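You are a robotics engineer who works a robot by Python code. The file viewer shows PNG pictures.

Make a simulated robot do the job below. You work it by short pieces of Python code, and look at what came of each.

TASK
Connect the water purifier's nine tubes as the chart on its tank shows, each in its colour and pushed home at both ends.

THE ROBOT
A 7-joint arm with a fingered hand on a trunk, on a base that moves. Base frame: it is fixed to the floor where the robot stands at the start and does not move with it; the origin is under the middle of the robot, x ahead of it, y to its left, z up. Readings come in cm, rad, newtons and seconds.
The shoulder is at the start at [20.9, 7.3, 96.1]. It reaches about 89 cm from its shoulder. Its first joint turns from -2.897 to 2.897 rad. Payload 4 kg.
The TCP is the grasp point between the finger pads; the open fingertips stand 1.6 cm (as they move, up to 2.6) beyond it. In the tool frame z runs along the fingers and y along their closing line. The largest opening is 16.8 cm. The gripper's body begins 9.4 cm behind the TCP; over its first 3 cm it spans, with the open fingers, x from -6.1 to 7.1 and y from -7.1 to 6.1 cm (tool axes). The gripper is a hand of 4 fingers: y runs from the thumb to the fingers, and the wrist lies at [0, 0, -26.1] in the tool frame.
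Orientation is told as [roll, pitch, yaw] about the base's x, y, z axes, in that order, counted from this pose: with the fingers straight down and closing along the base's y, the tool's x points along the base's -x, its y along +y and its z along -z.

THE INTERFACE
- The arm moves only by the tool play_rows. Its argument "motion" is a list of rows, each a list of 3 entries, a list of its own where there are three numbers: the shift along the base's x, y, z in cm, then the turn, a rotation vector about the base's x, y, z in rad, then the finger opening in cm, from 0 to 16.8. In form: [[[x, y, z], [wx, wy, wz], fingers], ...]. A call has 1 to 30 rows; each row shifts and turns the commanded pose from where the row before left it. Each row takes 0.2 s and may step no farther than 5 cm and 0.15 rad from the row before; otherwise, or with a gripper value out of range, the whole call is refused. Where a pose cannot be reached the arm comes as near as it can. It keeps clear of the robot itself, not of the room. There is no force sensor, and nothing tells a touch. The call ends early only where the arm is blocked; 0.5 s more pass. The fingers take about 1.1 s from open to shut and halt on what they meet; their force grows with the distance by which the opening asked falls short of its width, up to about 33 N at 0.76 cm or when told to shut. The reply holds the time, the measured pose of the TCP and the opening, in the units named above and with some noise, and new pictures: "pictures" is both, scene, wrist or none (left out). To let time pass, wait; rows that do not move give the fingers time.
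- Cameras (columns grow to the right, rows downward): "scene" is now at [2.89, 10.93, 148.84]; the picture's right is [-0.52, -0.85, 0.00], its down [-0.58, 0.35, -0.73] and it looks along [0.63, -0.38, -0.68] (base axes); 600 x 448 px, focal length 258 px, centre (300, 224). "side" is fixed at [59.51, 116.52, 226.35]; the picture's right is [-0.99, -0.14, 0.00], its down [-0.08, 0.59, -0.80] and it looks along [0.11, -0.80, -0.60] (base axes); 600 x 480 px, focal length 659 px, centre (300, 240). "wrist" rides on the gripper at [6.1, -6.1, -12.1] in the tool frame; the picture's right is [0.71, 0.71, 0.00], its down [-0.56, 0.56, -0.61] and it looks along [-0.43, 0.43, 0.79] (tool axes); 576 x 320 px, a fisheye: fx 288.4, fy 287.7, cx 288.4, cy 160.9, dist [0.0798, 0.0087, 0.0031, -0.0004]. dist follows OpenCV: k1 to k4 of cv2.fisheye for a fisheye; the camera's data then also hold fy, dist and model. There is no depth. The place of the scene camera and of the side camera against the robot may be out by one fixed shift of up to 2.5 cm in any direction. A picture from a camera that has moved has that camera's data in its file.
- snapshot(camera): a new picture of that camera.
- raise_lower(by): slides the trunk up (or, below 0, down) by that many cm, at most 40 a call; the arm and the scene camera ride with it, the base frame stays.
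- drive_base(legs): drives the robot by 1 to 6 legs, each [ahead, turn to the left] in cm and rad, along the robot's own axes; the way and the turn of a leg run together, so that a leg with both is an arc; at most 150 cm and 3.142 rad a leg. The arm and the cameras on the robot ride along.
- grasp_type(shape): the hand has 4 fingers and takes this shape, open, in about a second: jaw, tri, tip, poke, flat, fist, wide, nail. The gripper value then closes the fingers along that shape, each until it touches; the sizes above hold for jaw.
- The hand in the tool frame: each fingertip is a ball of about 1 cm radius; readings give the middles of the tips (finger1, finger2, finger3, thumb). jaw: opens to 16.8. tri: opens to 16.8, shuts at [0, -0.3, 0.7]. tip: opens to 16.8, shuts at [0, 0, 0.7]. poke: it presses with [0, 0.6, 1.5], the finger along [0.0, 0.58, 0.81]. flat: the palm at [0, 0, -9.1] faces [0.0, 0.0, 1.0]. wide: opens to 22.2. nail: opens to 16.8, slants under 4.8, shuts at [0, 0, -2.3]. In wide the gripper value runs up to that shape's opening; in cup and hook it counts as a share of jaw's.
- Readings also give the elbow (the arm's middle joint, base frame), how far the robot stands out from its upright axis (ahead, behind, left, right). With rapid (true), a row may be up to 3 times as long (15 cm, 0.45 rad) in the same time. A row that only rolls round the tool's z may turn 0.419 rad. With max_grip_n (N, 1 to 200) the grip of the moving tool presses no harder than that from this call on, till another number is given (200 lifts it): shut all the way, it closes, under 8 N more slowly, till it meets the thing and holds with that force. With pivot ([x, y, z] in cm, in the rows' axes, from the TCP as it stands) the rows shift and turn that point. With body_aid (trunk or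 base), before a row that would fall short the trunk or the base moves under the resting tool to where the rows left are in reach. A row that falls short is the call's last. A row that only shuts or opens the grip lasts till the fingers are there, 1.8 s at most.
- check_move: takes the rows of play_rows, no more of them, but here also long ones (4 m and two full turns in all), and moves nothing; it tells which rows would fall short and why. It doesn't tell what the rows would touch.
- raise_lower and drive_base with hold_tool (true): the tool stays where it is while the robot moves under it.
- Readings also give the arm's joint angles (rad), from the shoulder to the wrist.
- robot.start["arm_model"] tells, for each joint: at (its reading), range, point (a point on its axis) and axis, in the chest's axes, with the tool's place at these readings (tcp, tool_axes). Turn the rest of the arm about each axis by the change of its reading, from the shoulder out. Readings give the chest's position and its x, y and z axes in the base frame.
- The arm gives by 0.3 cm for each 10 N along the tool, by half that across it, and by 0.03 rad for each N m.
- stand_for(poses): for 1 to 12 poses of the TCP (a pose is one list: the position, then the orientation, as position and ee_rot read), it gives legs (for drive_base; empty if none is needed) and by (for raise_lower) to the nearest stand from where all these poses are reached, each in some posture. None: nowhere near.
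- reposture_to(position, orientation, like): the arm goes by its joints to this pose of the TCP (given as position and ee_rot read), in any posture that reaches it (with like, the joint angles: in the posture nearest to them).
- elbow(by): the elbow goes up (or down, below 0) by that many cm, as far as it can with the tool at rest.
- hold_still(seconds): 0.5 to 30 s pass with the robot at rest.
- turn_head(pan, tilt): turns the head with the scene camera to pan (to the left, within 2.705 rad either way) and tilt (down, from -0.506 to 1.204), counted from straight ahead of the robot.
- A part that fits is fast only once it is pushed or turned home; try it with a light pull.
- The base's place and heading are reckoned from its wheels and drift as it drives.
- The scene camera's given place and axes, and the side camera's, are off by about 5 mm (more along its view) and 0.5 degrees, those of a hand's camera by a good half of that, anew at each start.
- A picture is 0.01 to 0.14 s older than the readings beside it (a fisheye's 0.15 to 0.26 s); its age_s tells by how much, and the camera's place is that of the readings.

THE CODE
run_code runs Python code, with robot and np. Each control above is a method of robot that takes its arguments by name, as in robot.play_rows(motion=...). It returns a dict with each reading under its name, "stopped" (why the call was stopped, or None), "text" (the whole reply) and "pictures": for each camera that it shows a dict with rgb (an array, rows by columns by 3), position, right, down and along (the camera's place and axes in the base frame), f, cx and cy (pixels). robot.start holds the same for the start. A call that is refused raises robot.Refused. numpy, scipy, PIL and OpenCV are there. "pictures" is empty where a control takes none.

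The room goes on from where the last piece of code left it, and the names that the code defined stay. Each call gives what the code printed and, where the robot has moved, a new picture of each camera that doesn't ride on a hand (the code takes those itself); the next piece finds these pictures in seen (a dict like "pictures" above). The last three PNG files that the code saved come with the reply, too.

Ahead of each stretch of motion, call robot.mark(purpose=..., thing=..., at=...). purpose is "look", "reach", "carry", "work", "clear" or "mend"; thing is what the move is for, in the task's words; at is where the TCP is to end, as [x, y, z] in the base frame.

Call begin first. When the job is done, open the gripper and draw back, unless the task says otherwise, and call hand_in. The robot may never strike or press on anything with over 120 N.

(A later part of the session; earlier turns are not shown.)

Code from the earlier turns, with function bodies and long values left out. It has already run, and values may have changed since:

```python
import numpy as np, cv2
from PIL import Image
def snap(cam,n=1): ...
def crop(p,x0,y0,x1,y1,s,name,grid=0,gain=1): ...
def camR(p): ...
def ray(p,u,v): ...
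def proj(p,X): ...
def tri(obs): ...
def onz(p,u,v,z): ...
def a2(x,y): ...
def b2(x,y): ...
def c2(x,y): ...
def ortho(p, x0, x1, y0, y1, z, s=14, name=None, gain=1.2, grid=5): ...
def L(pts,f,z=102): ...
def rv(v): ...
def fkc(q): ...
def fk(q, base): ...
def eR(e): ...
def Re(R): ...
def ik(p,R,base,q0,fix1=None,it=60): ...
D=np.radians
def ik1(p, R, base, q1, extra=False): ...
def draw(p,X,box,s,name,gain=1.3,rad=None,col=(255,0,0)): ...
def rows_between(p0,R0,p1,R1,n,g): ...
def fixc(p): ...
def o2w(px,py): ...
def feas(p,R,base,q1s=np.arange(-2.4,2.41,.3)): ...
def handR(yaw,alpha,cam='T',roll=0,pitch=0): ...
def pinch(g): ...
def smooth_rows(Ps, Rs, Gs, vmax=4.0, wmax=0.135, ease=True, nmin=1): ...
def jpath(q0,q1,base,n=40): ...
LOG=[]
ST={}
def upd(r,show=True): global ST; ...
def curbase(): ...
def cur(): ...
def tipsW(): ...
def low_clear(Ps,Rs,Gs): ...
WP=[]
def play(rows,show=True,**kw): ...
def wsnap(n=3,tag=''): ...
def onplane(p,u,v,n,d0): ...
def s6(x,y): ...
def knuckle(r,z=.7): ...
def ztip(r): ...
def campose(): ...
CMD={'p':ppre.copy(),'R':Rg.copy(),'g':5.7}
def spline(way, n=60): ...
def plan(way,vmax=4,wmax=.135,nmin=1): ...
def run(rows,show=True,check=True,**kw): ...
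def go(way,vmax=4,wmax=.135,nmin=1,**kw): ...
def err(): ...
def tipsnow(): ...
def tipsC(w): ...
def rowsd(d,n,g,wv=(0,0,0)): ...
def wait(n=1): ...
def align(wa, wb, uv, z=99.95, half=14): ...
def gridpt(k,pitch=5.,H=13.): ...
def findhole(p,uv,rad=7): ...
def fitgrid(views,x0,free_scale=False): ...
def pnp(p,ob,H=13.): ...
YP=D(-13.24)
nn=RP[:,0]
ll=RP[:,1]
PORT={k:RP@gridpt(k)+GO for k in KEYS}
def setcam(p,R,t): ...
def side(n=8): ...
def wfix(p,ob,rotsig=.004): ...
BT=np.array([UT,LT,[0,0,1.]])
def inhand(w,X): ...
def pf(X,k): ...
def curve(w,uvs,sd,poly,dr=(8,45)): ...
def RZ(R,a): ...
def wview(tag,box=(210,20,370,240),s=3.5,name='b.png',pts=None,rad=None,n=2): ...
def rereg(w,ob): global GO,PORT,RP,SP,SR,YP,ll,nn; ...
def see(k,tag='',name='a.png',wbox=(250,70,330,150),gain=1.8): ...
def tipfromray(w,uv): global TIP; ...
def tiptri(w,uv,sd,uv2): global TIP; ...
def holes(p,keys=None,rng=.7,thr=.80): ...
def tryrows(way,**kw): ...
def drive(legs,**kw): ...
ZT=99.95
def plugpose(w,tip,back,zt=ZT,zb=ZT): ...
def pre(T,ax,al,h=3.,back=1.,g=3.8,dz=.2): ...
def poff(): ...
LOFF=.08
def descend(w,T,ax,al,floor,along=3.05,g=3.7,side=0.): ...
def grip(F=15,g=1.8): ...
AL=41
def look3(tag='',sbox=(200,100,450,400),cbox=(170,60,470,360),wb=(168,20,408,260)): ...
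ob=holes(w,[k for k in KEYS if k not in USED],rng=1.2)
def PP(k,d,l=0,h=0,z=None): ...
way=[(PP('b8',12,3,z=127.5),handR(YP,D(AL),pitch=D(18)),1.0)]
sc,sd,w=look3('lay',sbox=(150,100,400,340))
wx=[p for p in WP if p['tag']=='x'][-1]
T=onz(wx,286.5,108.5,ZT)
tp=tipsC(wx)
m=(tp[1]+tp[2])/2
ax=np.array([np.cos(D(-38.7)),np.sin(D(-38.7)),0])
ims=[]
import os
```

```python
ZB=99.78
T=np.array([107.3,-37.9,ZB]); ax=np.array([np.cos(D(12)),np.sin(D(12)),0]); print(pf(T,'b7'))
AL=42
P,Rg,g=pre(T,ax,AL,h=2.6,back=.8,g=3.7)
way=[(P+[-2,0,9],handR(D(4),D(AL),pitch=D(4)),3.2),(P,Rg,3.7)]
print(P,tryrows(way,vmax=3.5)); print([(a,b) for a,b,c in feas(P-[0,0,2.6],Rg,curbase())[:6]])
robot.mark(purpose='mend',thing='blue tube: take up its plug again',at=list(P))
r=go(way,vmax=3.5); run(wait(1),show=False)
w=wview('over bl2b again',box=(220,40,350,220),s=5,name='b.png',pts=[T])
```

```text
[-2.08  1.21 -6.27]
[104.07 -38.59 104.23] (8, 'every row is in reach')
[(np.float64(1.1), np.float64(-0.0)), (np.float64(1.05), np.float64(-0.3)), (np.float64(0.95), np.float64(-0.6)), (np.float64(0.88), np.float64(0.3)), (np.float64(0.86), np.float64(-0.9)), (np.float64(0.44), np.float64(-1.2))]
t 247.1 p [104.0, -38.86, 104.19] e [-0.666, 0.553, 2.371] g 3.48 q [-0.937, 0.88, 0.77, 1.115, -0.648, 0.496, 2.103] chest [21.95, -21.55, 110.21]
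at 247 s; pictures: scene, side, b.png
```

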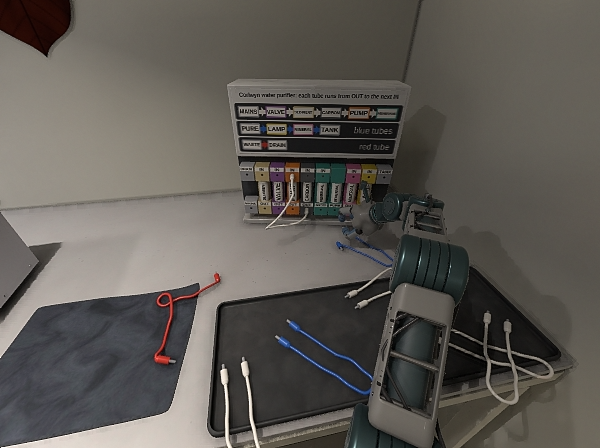

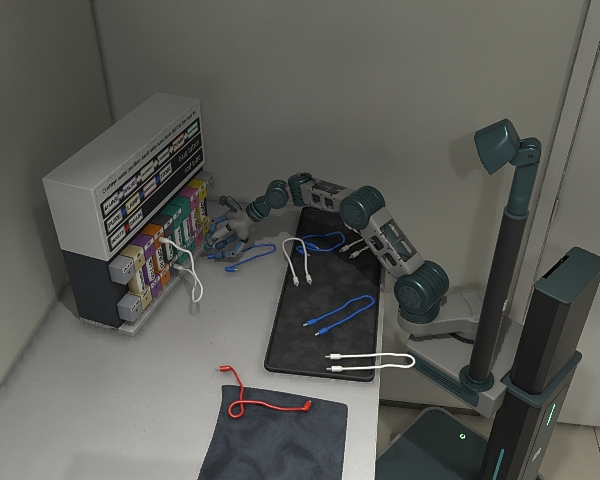

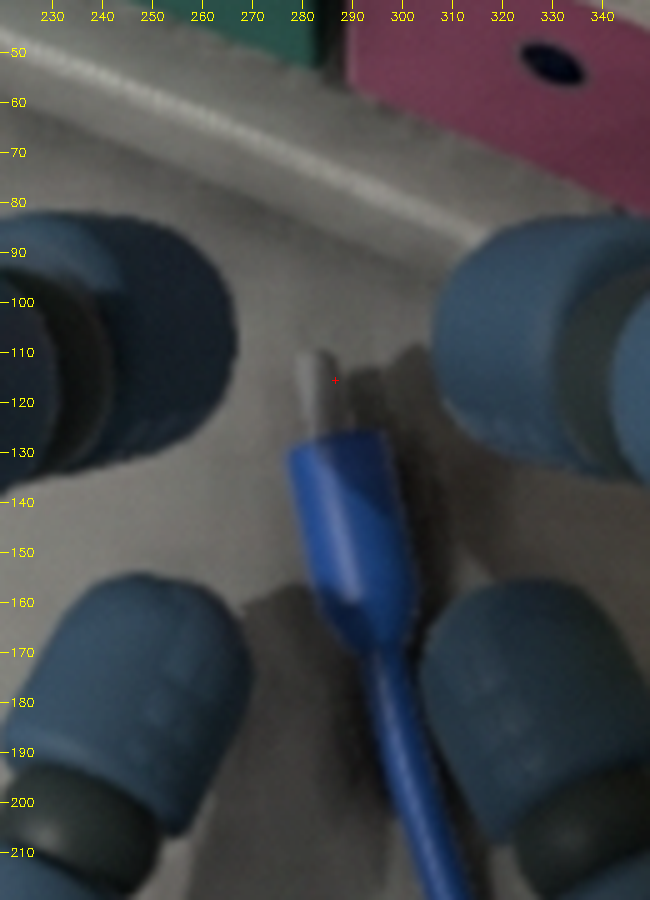

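```python
T,ax=plugpose(w,(283,113.5),(295.5,170),ZB,ZB)
yw=np.arctan2(ax[1],ax[0]); ax2=np.array([np.cos(yw-D(3)),np.sin(yw-D(3)),0]); T2=T-2.8*ax+2.8*ax2
robot.mark(purpose='mend',thing='blue tube: grip its plug again',at=list(T-2.8*ax+[0,0,1.5]))
r=descend(w,T2,ax2,AL,99.08,along=2.8,g=3.5)
run(wait(1),show=False)
w=wview('astride',box=(220,60,350,220),s=5,name='b.png')
print(tipsC(w),plugpose)
```

```text
tip [107.4  -37.63  99.78] len 4.03 heading 24.0
[[107.56 -40.06 102.79]
 [105.17 -40.89  99.97]
 [103.85 -37.41 100.01]
 [106.25 -36.4  102.87]] <function plugpose at 0x7fce9feb1da0>
at 249 s; pictures: scene, side, b.png
```

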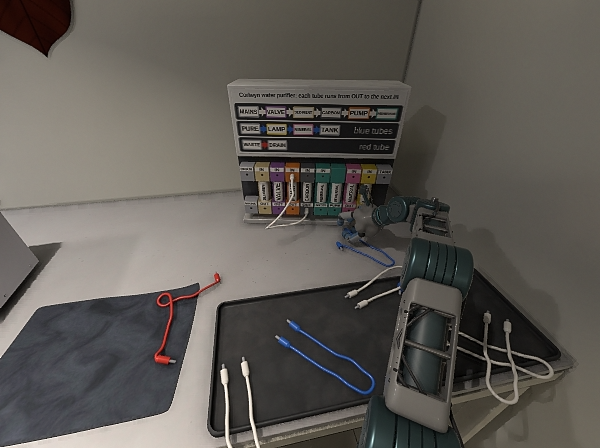

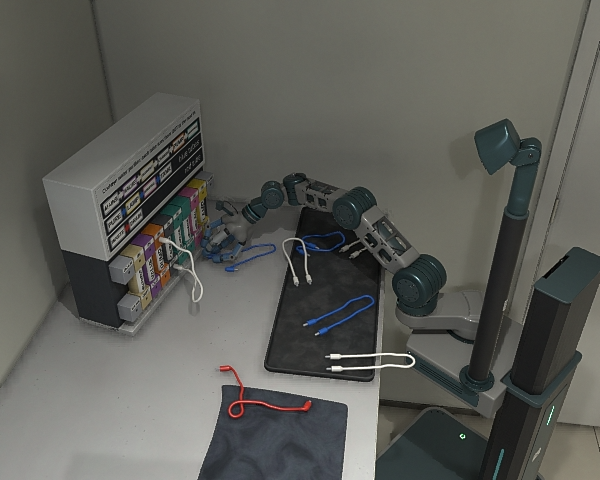

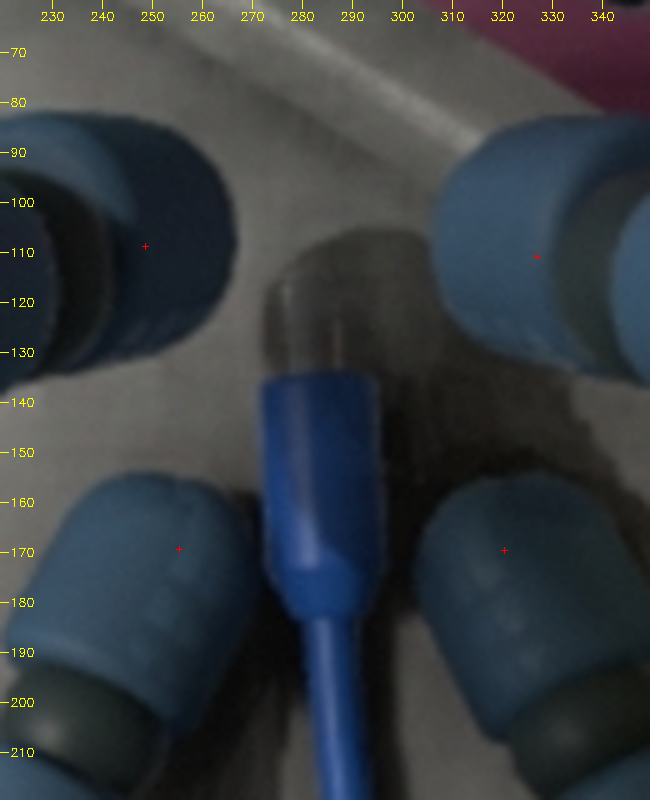

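```python
def astr(w,tip,neck,z):
    T,ax=plugpose(w,tip,neck,z,z); tp=tipsC(w); m=(tp[1]+tp[2])/2; lv=np.array([-ax[1],ax[0],0]); print('along',round((T-m)@ax,2),'lat',round((T-m)@lv,2),'h',round(m[2]-z,2)); return T,ax
T,ax=astr(w,(282.5,119),(286,183),ZB)
r=run(rowsd([0,0,-.3],1,2.9)+rowsd([0,0,-.12],1,1.5)+rowsd([0,0,0],2,1.5),max_grip_n=7)
print(np.array(ST['fingertips'])@BT.T)
w=wview('pinched',box=(220,60,350,220),s=5,name='b.png'); print(tipsC(w))
```

```text
tip [107.29 -37.74  99.78] len 3.85 heading 24.1
along 3.11 lat 0.16 h 0.21
t 250.2 p [105.09, -38.83, 101.36] e [-0.668, 0.553, 2.522] g 3.03 q [-0.777, 0.726, 0.908, 0.977, -0.78, 0.527, 2.063] chest [21.94, -21.57, 110.21]  
[[ 1.11 -1.01  0.23]
 [-1.41 -1.43  0.41]
 [-1.44  1.44  0.39]
 [ 1.28  1.36  0.25]]
[[106.47 -39.43 102.02]
 [105.16 -40.37 100.02]
 [104.12 -37.7  100.03]
 [105.74 -37.16 102.14]]
at 251 s; pictures: scene, side, b.png
```

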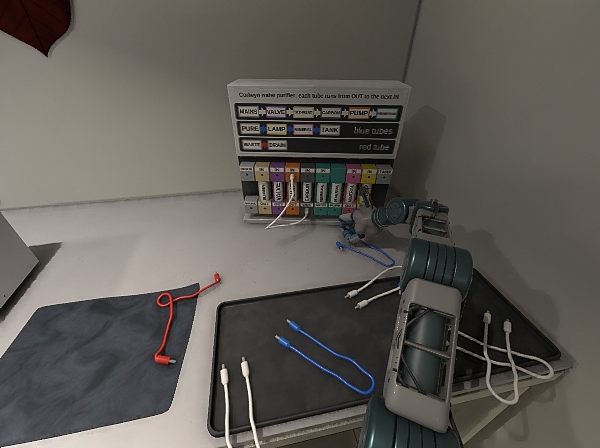

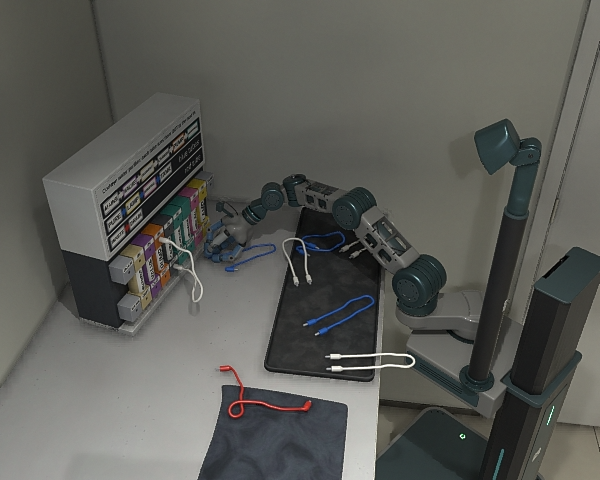

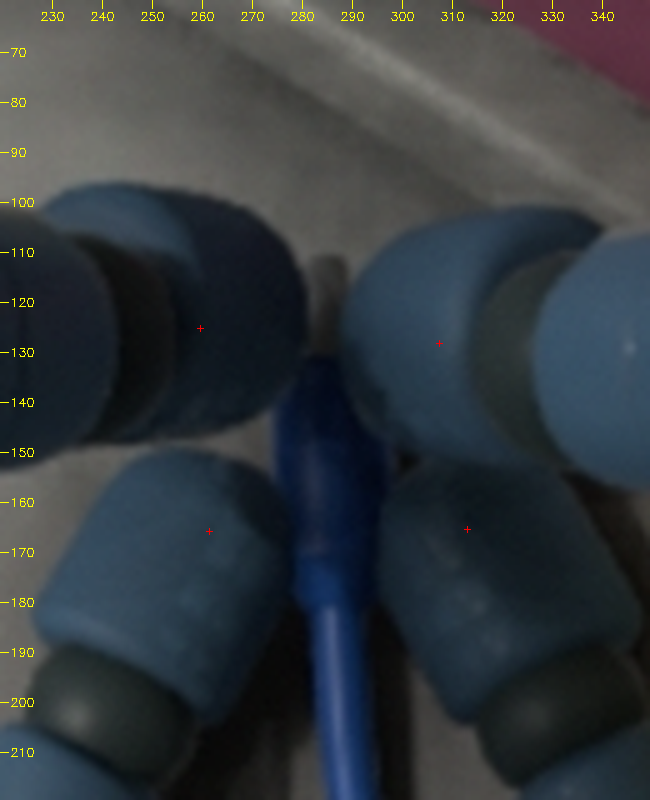

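```python
T,ax=astr(w,(285,115),(286.5,180),ZB)
TIP=w['Rt'].T@(T-w['pt']); AXH=w['Rt'].T@ax; print(BT@TIP,BT@AXH)
p0=CMD['p'].copy(); R0=CMD['R'].copy()
robot.mark(purpose='mend',thing='blue tube: lift it so that the folded plug dangles',at=list(PP('b8',6,3,z=135.4)))
r=go([(p0+[-.5,0,2],R0,1.5),(PP('b8',7.5,5,z=108),handR(D(10),D(AL)),1.5)],vmax=2.2); run(wait(1),show=False)
w=wview('lifted',box=(220,60,350,220),s=5,name='b.png',pts=[campose()[0]+campose()[1]@TIP]); print(np.array(ST['fingertips'])@BT.T)
```

```text
tip [107.44 -37.82  99.78] len 3.82 heading 22.3
along 3.05 lat 0.06 h 0.24
[0.43 0.14 2.83] [0.67 0.02 0.74]
t 252.6 p [101.81, -38.11, 107.97] e [-0.667, 0.552, 2.337] g 2.98 q [-0.988, 0.949, 0.639, 1.196, -0.654, 0.534, 2.143] chest [21.99, -21.43, 110.09]  
[[ 1.11 -1.01  0.23]
 [-1.41 -1.43  0.41]
 [-1.44  1.44  0.39]
 [ 1.27  1.23  0.4 ]]
at 254 s; pictures: scene, side, b.png
```

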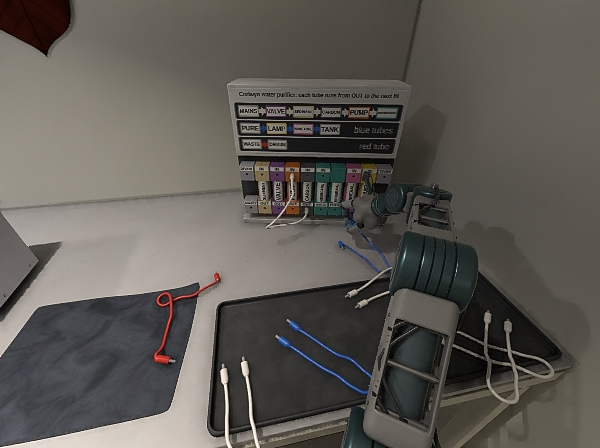

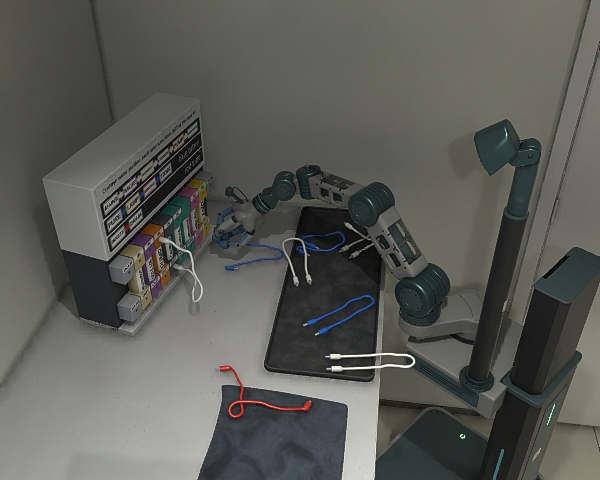

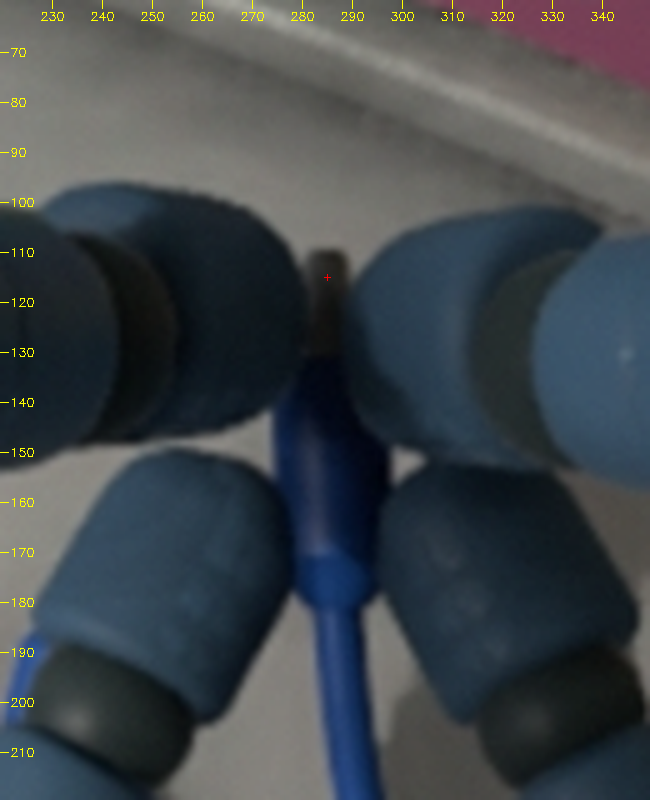

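```python
way=[(PP('b8',7,3.5,z=122),handR(D(-8),D(AL),pitch=D(8)),1.5),(PP('b8',5.5,3,z=135.2),handR(YP,D(AL),pitch=D(20)),1.5)]
r=go(way,vmax=3.0); run(wait(3),show=False); print(np.array(ST['fingertips'])@BT.T)
sc,sd,w=look3('hang',sbox=(150,100,400,340),wb=(220,60,350,220))
```

```text
t 258.8 p [103.1, -40.45, 135.24] e [-1.051, 0.712, 1.691] g 1.45 q [-0.993, 0.792, 0.449, 0.787, -0.253, 0.714, 2.447] chest [22.16, -21.31, 110.24]  
[[ 1.12 -1.12  0.7 ]
 [-1.27 -1.18  0.68]
 [-1.19  1.19  0.73]
 [ 1.23  1.26  0.73]]
at 259 s; pictures: scene, side, a.png, b.png, c.png
```

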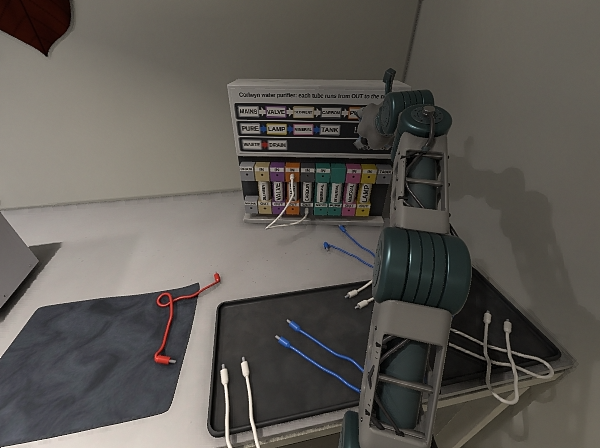

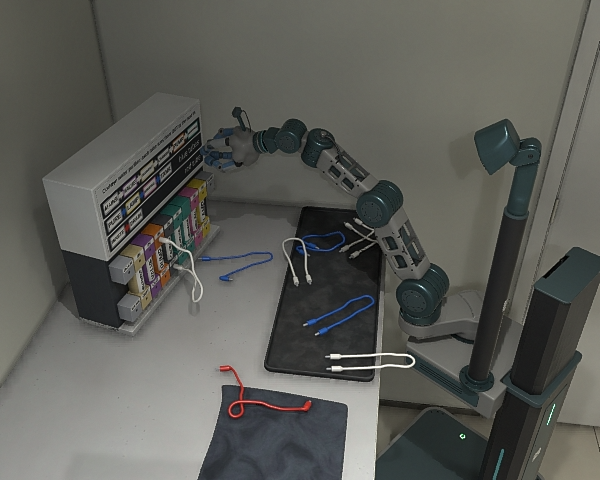

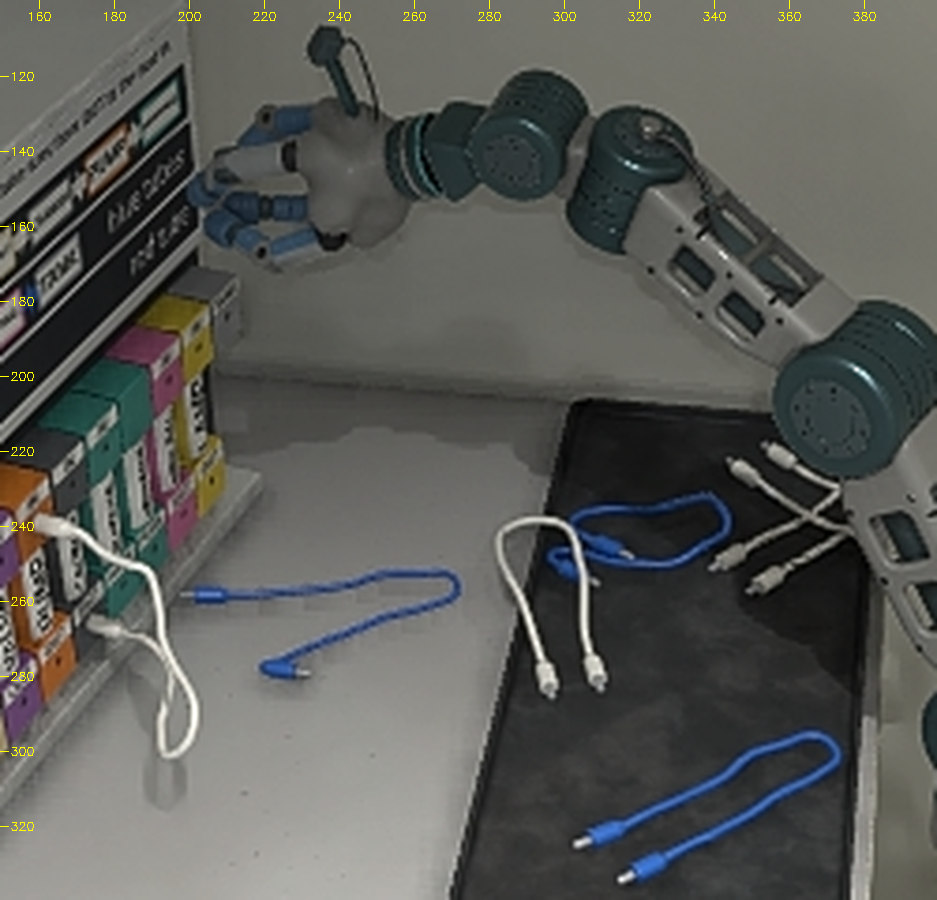

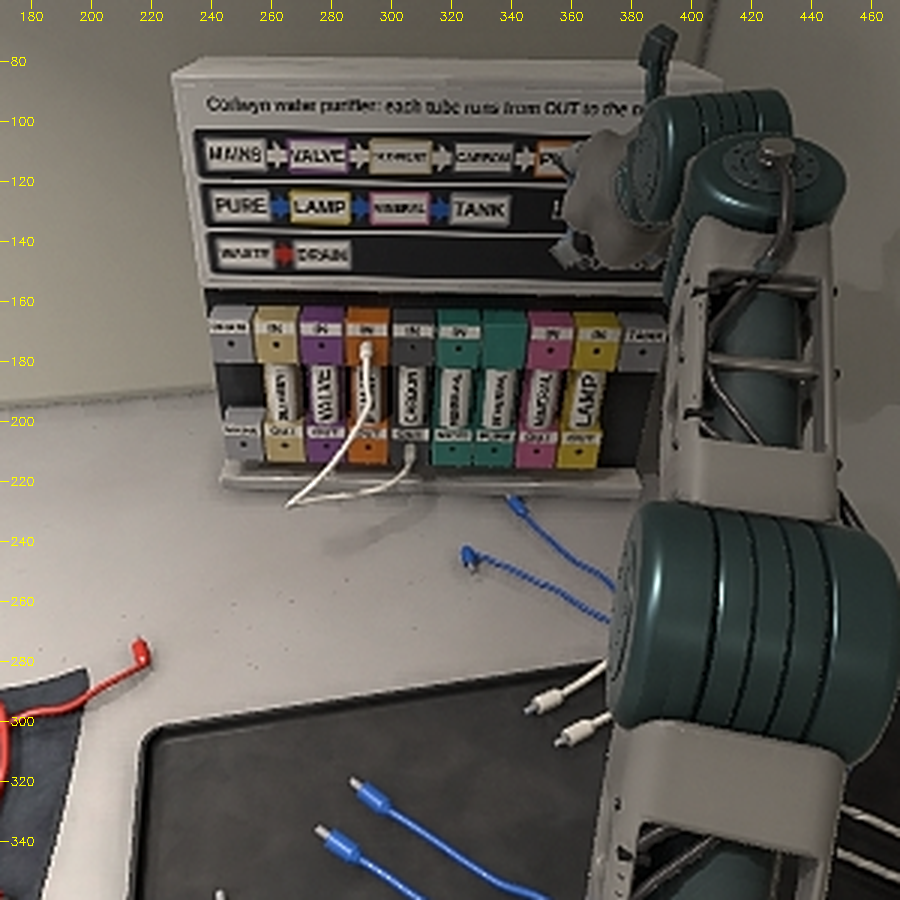

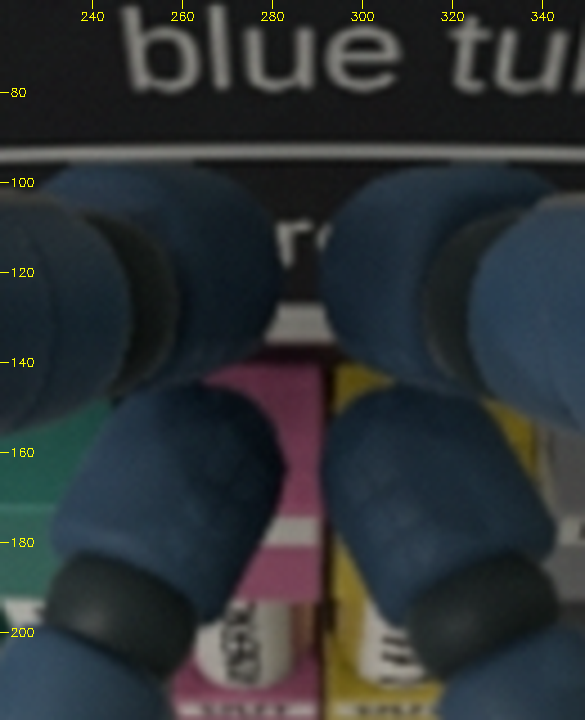

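```python
sv=dict(CMD); CMD['p']=PP('b8',7.5,5,z=108); CMD['R']=handR(D(10),D(AL)); CMD['g']=1.5
for r_ in plan(way,3.0): print(np.round(r_[0],2),np.round(r_[1],3),repr(r_[2]))
CMD.update(sv)
for r_ in LOG[-6:]: print(r_['text'][:900]); print()
```

```text
[ 0.   -0.18  1.36] [ 0.   -0.01 -0.03] 1.5
[ 0.01 -0.35  2.72] [ 0.   -0.03 -0.06] 1.5
[ 0.02 -0.33  2.72] [ 0.   -0.03 -0.06] 1.5
[ 0.03 -0.3   2.72] [ 0.   -0.03 -0.06] 1.5
[ 0.04 -0.26  2.73] [ 0.   -0.03 -0.06] 1.5
[ 0.06 -0.23  2.73] [-0.   -0.03 -0.05] 1.5
[ 0.16 -0.21  2.73] [-0.01 -0.04 -0.02] 1.5
[ 0.26 -0.19  2.72] [-0.01 -0.04 -0.02] 1.5
[ 0.33 -0.17  2.71] [-0.01 -0.04 -0.02] 1.5
[ 0.38 -0.14  2.71] [-0.01 -0.04 -0.02] 1.5
[ 0.2  -0.06  1.35] [-0.   -0.02 -0.01] 1.5
t: 249.2
position: [105.17, -38.99, 101.92]
ee_rot: [-0.668, 0.555, 2.522]
gripper_width: 3.51
shape: jaw
fingertips: [[2.74, 0.05, 0.61], [0.01, 2.68, 0.61], [-2.6, 0.03, 0.59], [0.07, -2.77, 0.62]]
joint angles: [-0.771, 0.721, 0.902, 0.969, -0.785, 0.536, 2.073]
elbow: [62.23, -35.58, 123.63]
joints allow a turn about the tool's z of: [0.873, -5.411]
trunk travel left (down, up): [-58.4, 0.6]
robot x, y, heading: [22.26, -21.52, -0.643]
stands out: [82.5, 26.4, 39.4, 26.7]
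chest position: [21.92, -21.57, 110.21]
chest axes: [[0.801, -0.5986, 0.0001], [0.5986, 0.801, 0.0], [-0.0001, 0.0001, 1.0]]
head pan, tilt: [0.449, 0.62]

t: 250.2
position: [105.09, -38.83, 101.36]
ee_rot: [-0.668, 0.553, 2.522]
gripper_width: 3.03
shape: jaw
fingertips: [[1.5, -0.07, 0.23], [0.01, 2.01, 0.41], [-2.03, 0.0, 0.39], [-0.06, -1.87, 0.25]]
joint angles: [-0.777, 0.726, 0.908, 0.977, -0.78, 0.527, 2.063]
elbow: [62.43, -35.25, 123.78]
joints allow a turn about the tool's z of: [0.873, -5.411]
trunk travel left (down, up): [-58.4, 0.6]
robot x, y, heading: [22.26, -21.52, -0.643]
stands out: [82.0, 26.4, 39.2, 26.7]
chest position: [21.94, -21.57, 110.21]
chest axes: [[0.8011, -0.5985, 0.0], [0.5985, 0.8011, -0.0001], [0.0001, 0.0001, 1.0]]
head pan, tilt: [0.449, 0.62]

t: 252.6
position: [101.81, -38.11, 107.97]
ee_rot: [-0.667, 0.552, 2.337]
gripper_width: 2.98
shape: jaw
fingertips: [[1.5, -0.07, 0.23], [0.01, 2.01, 0.41], [-2.03, 0.0, 0.39], [0.03, -1.77, 0.4]]
joint angles: [-0.988, 0.949, 0.639, 1.196, -0.654, 0.534, 2.143]
elbow: [57.67, -29.6, 129.11]
joints allow a turn about the tool's z of: [0.873, -5.585]
trunk travel left (down, up): [-58.4, 0.6]
robot x, y, heading: [22.26, -21.52, -0.643]
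stands out: [78.1, 26.4, 38.5, 26.7]
chest position: [21.99, -21.43, 110.09]
chest axes: [[0.8011, -0.5986, -0.0002], [0.5986, 0.8011, 0.0], [0.0002, -0.0001, 1.0]]
head pan, tilt: [0.449, 0.62]

t: 253.0
position: [101.82, -38.09, 107.95]
ee_rot: [-0.663, 0.552, 2.341]
gripper_width: 2.98
shape: jaw
fingertips: [[1.5, -0.07, 0.23], [0.01, 2.01, 0.41], [-2.03, 0.0, 0.39], [0.03, -1.77, 0.4]]
joint angles: [-0.986, 0.948, 0.639, 1.194, -0.654, 0.536, 2.143]
elbow: [57.67, -29.6, 129.11]
joints allow a turn about the tool's z of: [0.873, -5.585]
trunk travel left (down, up): [-58.4, 0.6]
robot x, y, heading: [22.26, -21.52, -0.643]
stands out: [78.1, 26.4, 38.6, 26.7]
chest position: [21.99, -21.41, 110.09]
chest axes: [[0.801, -0.5986, -0.0001], [0.5986, 0.801, -0.0002], [0.0002, 0.0001, 1.0]]
head pan, tilt: [0.449, 0.62]

t: 258.8
position: [103.1, -40.45, 135.24]
ee_rot: [-1.051, 0.712, 1.691]
gripper_width: 1.45
shape: jaw
fingertips: [[1.59, 0.0, 0.7], [-0.06, 1.73, 0.68], [-1.68, 0.0, 0.73], [-0.02, -1.76, 0.73]]
joint angles: [-0.993, 0.792, 0.449, 0.787, -0.253, 0.714, 2.447]
elbow: [55.47, -25.68, 132.49]
joints allow a turn about the tool's z of: [0.524, -5.585]
trunk travel left (down, up): [-58.4, 0.6]
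robot x, y, heading: [22.26, -21.52, -0.643]
stands out: [79.0, 26.4, 37.7, 26.7]
chest position: [22.16, -21.31, 110.24]
chest axes: [[0.8011, -0.5986, -0.0001], [0.5986, 0.8011, -0.0001], [0.0001, 0.0, 1.0]]
head pan, tilt: [0.449, 0.62]

t: 259.4
position: [103.1, -40.42, 135.22]
ee_rot: [-1.051, 0.713, 1.692]
gripper_width: 1.45
shape: jaw
fingertips: [[1.59, 0.0, 0.7], [-0.06, 1.73, 0.68], [-1.68, 0.0, 0.73], [-0.02, -1.76, 0.73]]
joint angles: [-0.993, 0.794, 0.449, 0.789, -0.253, 0.71, 2.447]
elbow: [55.6, -25.55, 132.39]
joints allow a turn about the tool's z of: [0.524, -5.585]
trunk travel left (down, up): [-58.4, 0.6]
robot x, y, heading: [22.26, -21.52, -0.643]
stands out: [79.0, 26.4, 37.8, 26.7]
chest position: [22.16, -21.29, 110.24]
chest axes: [[0.8011, -0.5986, 0.0], [0.5986, 0.8011, -0.0002], [0.0001, 0.0001, 1.0]]
head pan, tilt: [0.449, 0.62]
at 259 s; pictures: none, as the robot has not moved
```

```python
wa=[p for p in WP if p['tag']=='front'][-1]; wb=WP[-1]
crop(wa,0,0,576,320,2.4,'a.png',20,1.5); crop(wb,0,0,576,320,2.4,'b.png',20,1.5)
sd=side(8); crop(sd,140,80,300,240,6,'c.png',10,1.2)
for i in (82,83,85): print(LOG[i]['ee_rot'],np.degrees(np.arcsin(-eR(LOG[i]['ee_rot'])[2,2])))
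```

```text
[-0.618, 0.525, 1.736] 44.85157703309765
[-0.613, 0.526, 2.011] 45.02055463819597
[-0.617, 0.523, 2.28] 44.95813142524627
at 259 s; pictures: a.png, b.png, c.png
```

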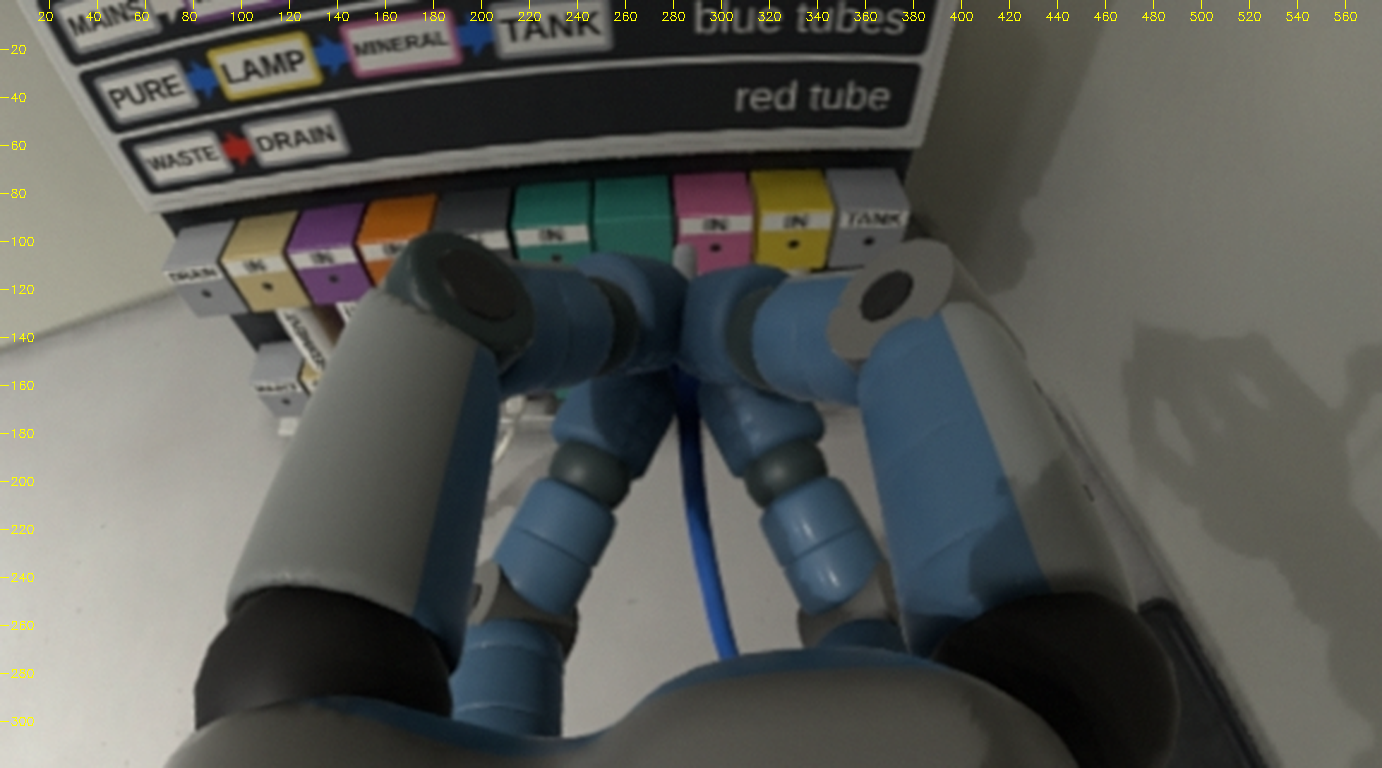

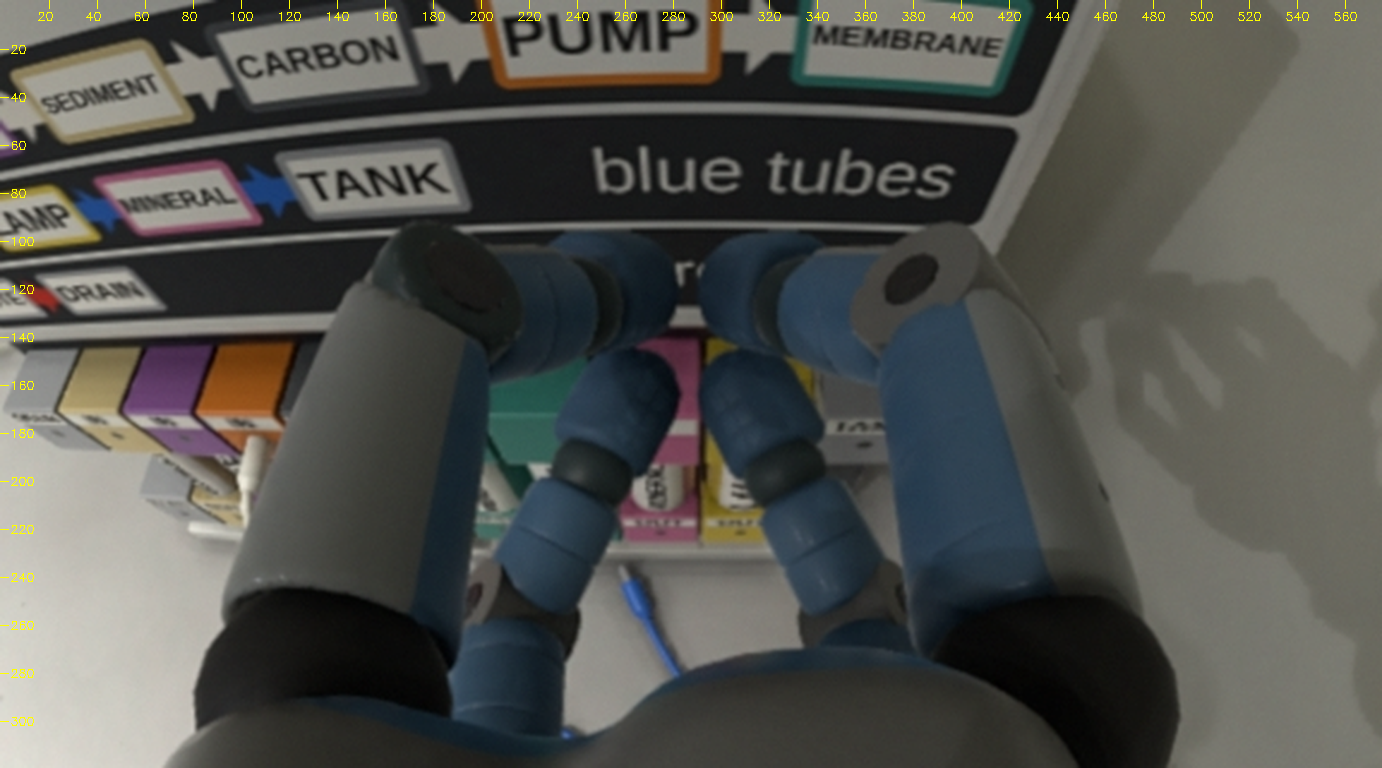

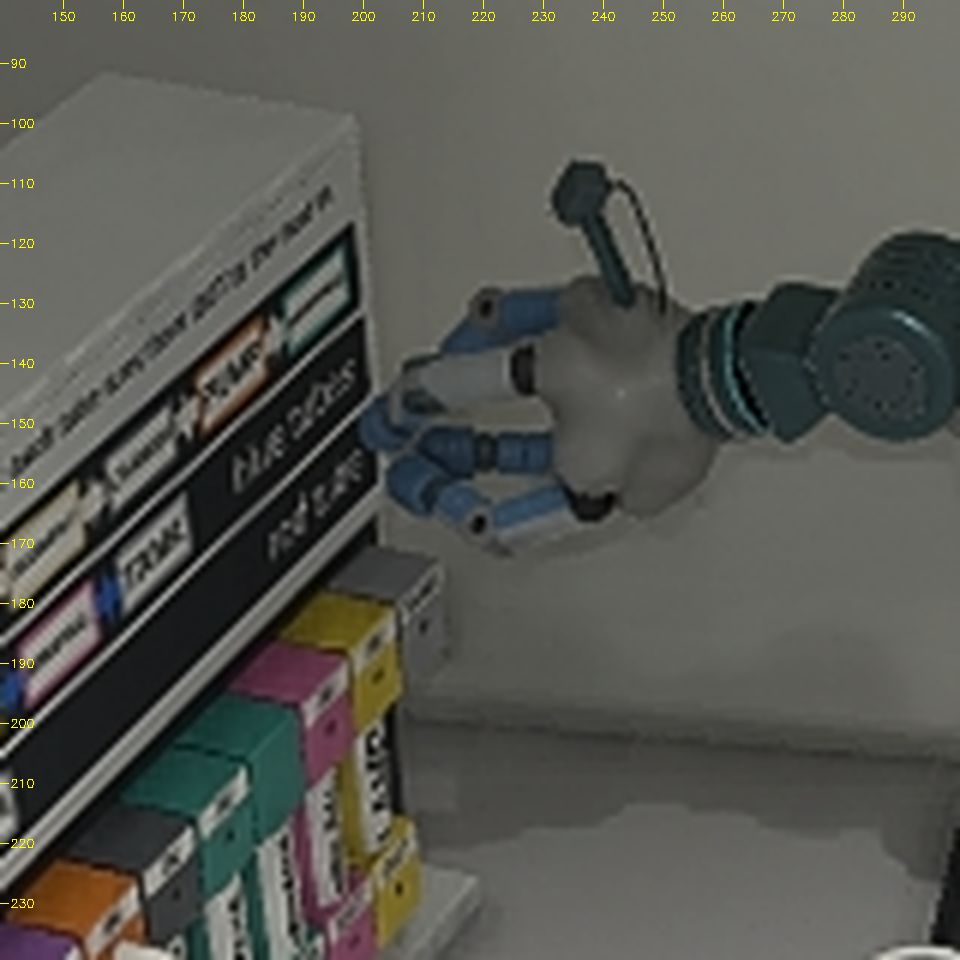

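```python
T,ax=plugpose(wb,(259.5,237),(268,257),ZB,ZB); print(pf(T,'b6'))
AL=43
P,Rg,g=pre(T,ax,AL,h=2.4,back=1.8,g=3.6)
way=[(P+[-3,0,12],handR(D(-2),D(AL),pitch=D(6)),3.0),(P,Rg,3.6)]
print(P,tryrows(way,vmax=3.8))
robot.mark(purpose='mend',thing='blue tube: take up its plug again',at=list(P))
r=go(way,vmax=3.8); run(wait(1),show=False)
w=wview('over bl2b again',box=(220,40,350,220),s=5,name='b.png',pts=[T])
```

```text
tip [109.   -36.65  99.78] len 3.75 heading 10.6
[-0.72 -2.17 -6.27]
[104.79 -37.44 104.02] (10, 'every row is in reach')
t 261.9 p [104.89, -37.59, 103.83] e [-0.649, 0.543, 2.358] g 3.49 q [-0.946, 0.846, 0.768, 1.1, -0.593, 0.517, 2.131] chest [22.08, -21.36, 109.86]
at 262 s; pictures: scene, side, b.png
```

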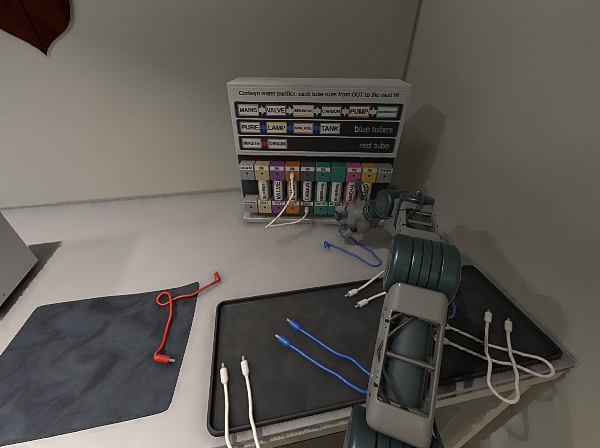

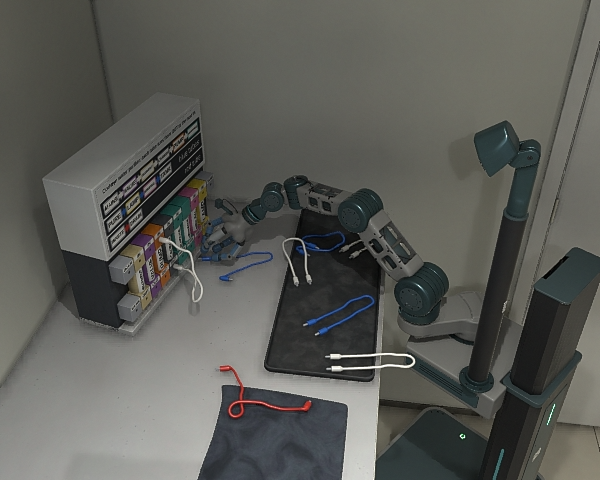

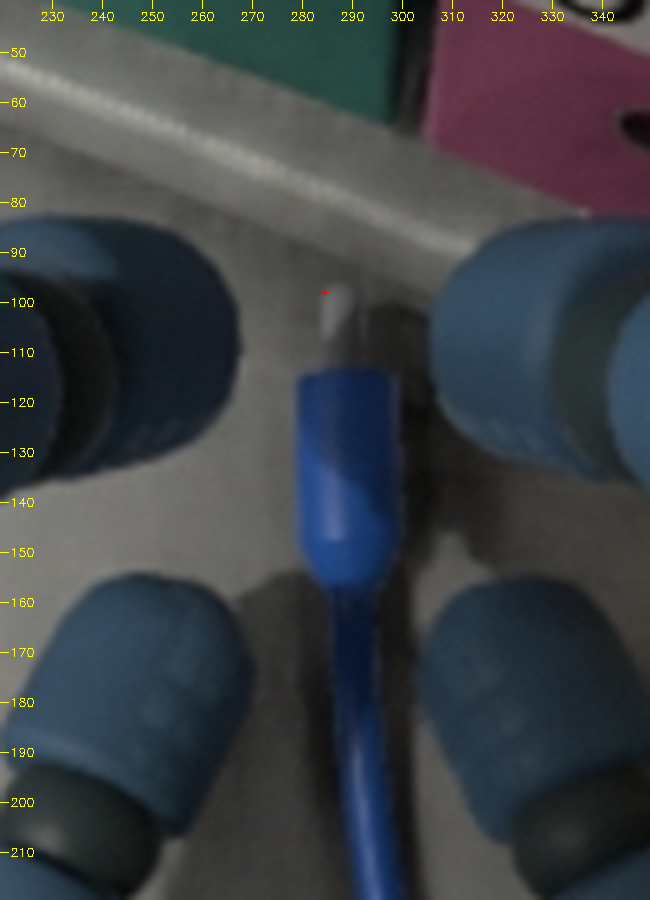

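```python
T,ax=plugpose(w,(288,100.5),(290.5,157),ZB,ZB); print(pf(T,'b6'))
def descend2(w,T,ax,al,floor,along=2.85,g=3.4,side=0.,slant=.5,dyaw=0):
    yw=np.arctan2(ax[1],ax[0]); Rg=handR(yw+D(dyaw),D(al)); lv=np.array([-np.sin(yw),np.cos(yw),0]); G=T-(along-.2)*ax-(LOFF-side)*lv; G[2]=floor+.95
    pg=G-Rg@pinch(2.1); off=w['pt']-CMD['p']; pg[:2]-=off[:2]*.5; pg[2]-=.08
    h=min(1.3,max(.6,(CMD['p'][2]-pg[2])/2)); mid=pg+[0,0,h]-slant*ax*h
    return go([(mid,Rg,g),(pg+[0,0,.35],Rg,g)],vmax=1.3,wmax=.06,show=False)
AL=41
r=descend2(w,T,ax,AL,99.08,along=2.85,g=3.35,slant=.7,dyaw=-2)
run(wait(1),show=False)
w=wview('astride',box=(220,60,350,220),s=5,name='b.png'); print(tipsC(w),np.array(ST['fingertips'])@BT.T)
```

```text
tip [108.86 -36.91  99.78] len 3.92 heading 13.1
[-0.79 -2.45 -6.27]
[[108.54 -38.9  102.65]
 [106.35 -39.42 100.11]
 [105.62 -35.92 100.06]
 [108.13 -35.4  102.72]] [[ 1.64 -1.7   0.6 ]
 [-1.75 -1.78  0.57]
 [-1.82  1.79  0.56]
 [ 1.87  1.82  0.75]]
at 264 s; pictures: scene, side, b.png
```

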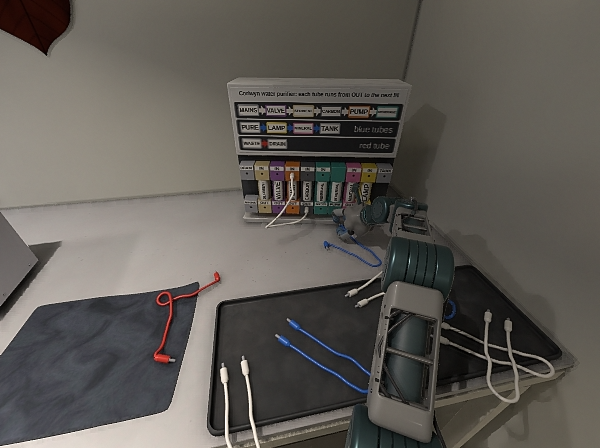

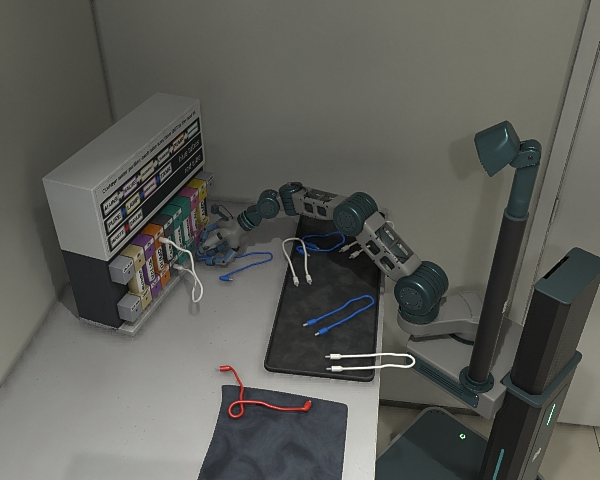

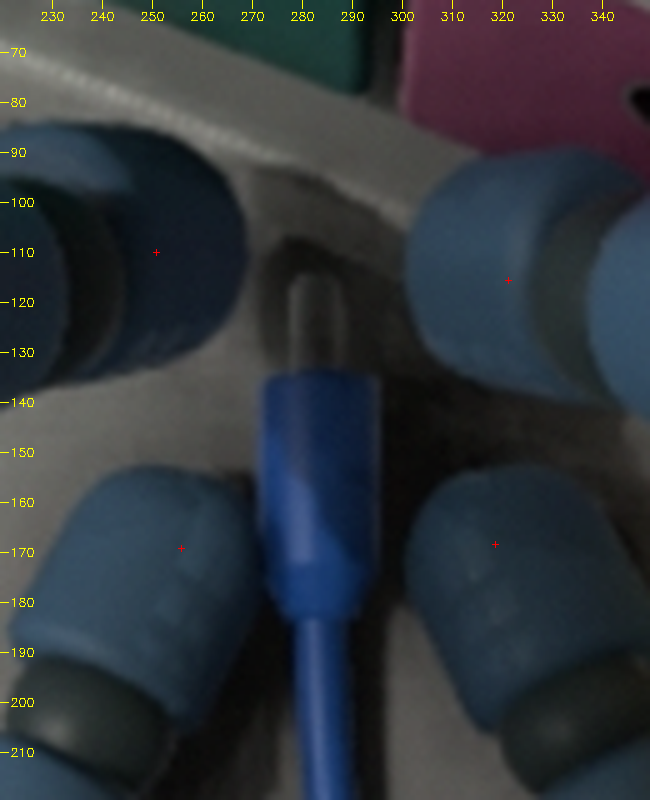

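```python
T,ax=astr(w,(283,119),(284,183),ZB)
lv=np.array([-ax[1],ax[0],0])
r=run(rowsd(.25*ax+.1*lv+[0,0,-.3],1,2.9)+rowsd([0,0,-.2],1,1.4)+rowsd([0,0,0],2,1.4),max_grip_n=25)
print(np.array(ST['fingertips'])@BT.T)
w=wview('pinched',box=(220,60,350,220),s=5,name='b.png'); print(tipsC(w))
```

```text
tip [108.97 -36.83  99.78] len 3.87 heading 12.1
along 3.09 lat 0.2 h 0.31
t 265.1 p [106.88, -37.37, 101.29] e [-0.678, 0.565, 2.35] g 2.76 q [-0.923, 0.798, 0.855, 1.058, -0.572, 0.442, 2.108] chest [22.09, -21.44, 109.82]  
[[ 0.31 -0.41 -0.3 ]
 [-1.2  -1.21  0.46]
 [-1.27  1.22  0.3 ]
 [ 0.76  0.81  0.02]]
[[106.93 -37.69 101.7 ]
 [106.67 -38.56 100.07]
 [106.04 -36.21 100.12]
 [107.22 -36.39 101.83]]
at 266 s; pictures: scene, side, b.png
```

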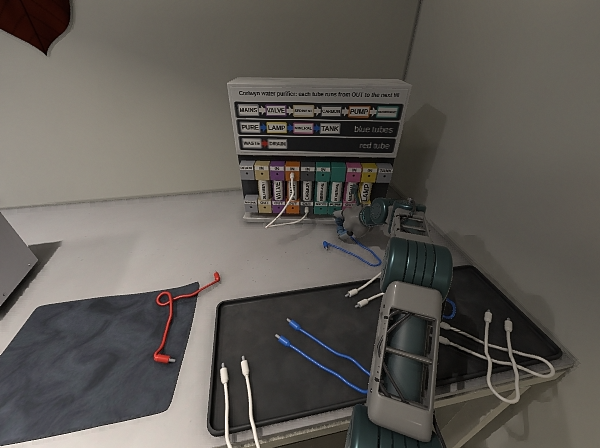

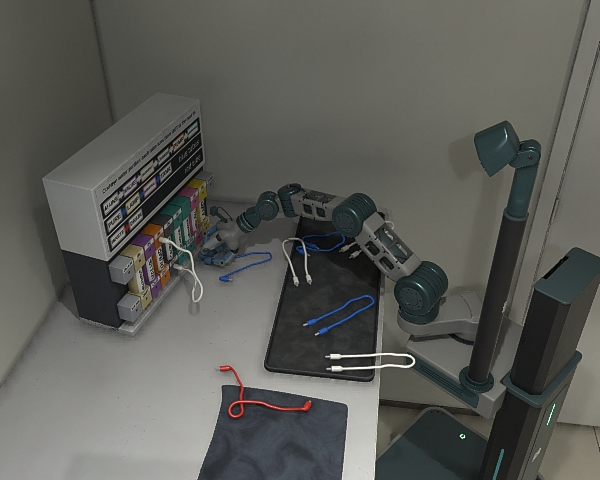

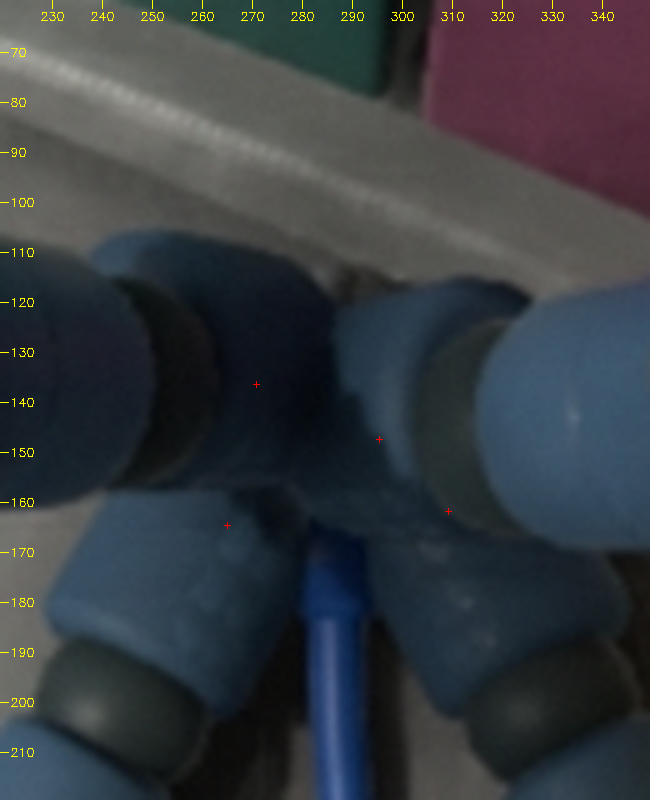

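```python
p0=CMD['p'].copy(); R0=CMD['R'].copy()
robot.mark(purpose='mend',thing='blue tube: lift it so that the folded plug dangles',at=list(PP('b8',5.5,3,z=134.5)))
r=go([(p0+[-1.2,0,1.6],R0,1.4),(PP('b8',6.5,5,z=110),handR(D(2),D(AL)),1.4),(PP('b8',6.5,3.5,z=125),handR(YP,D(AL),pitch=D(6)),1.4)],vmax=3); run(wait(1),show=False)
print(np.array(ST['fingertips'])@BT.T)
sc,sd,w=look3('half',sbox=(150,120,330,320),wb=(220,60,350,220))
```

```text
t 268.5 p [102.35, -39.74, 124.83] e [-0.789, 0.619, 1.858] g 2.69 q [-1.026, 0.808, 0.463, 0.953, -0.211, 0.764, 2.395] chest [22.09, -21.4, 110.11]  
[[ 0.36 -0.35 -0.15]
 [-1.2  -1.21  0.46]
 [-1.27  1.22  0.3 ]
 [ 0.85  0.82  0.1 ]]
at 272 s; pictures: scene, side, a.png, b.png, c.png
```

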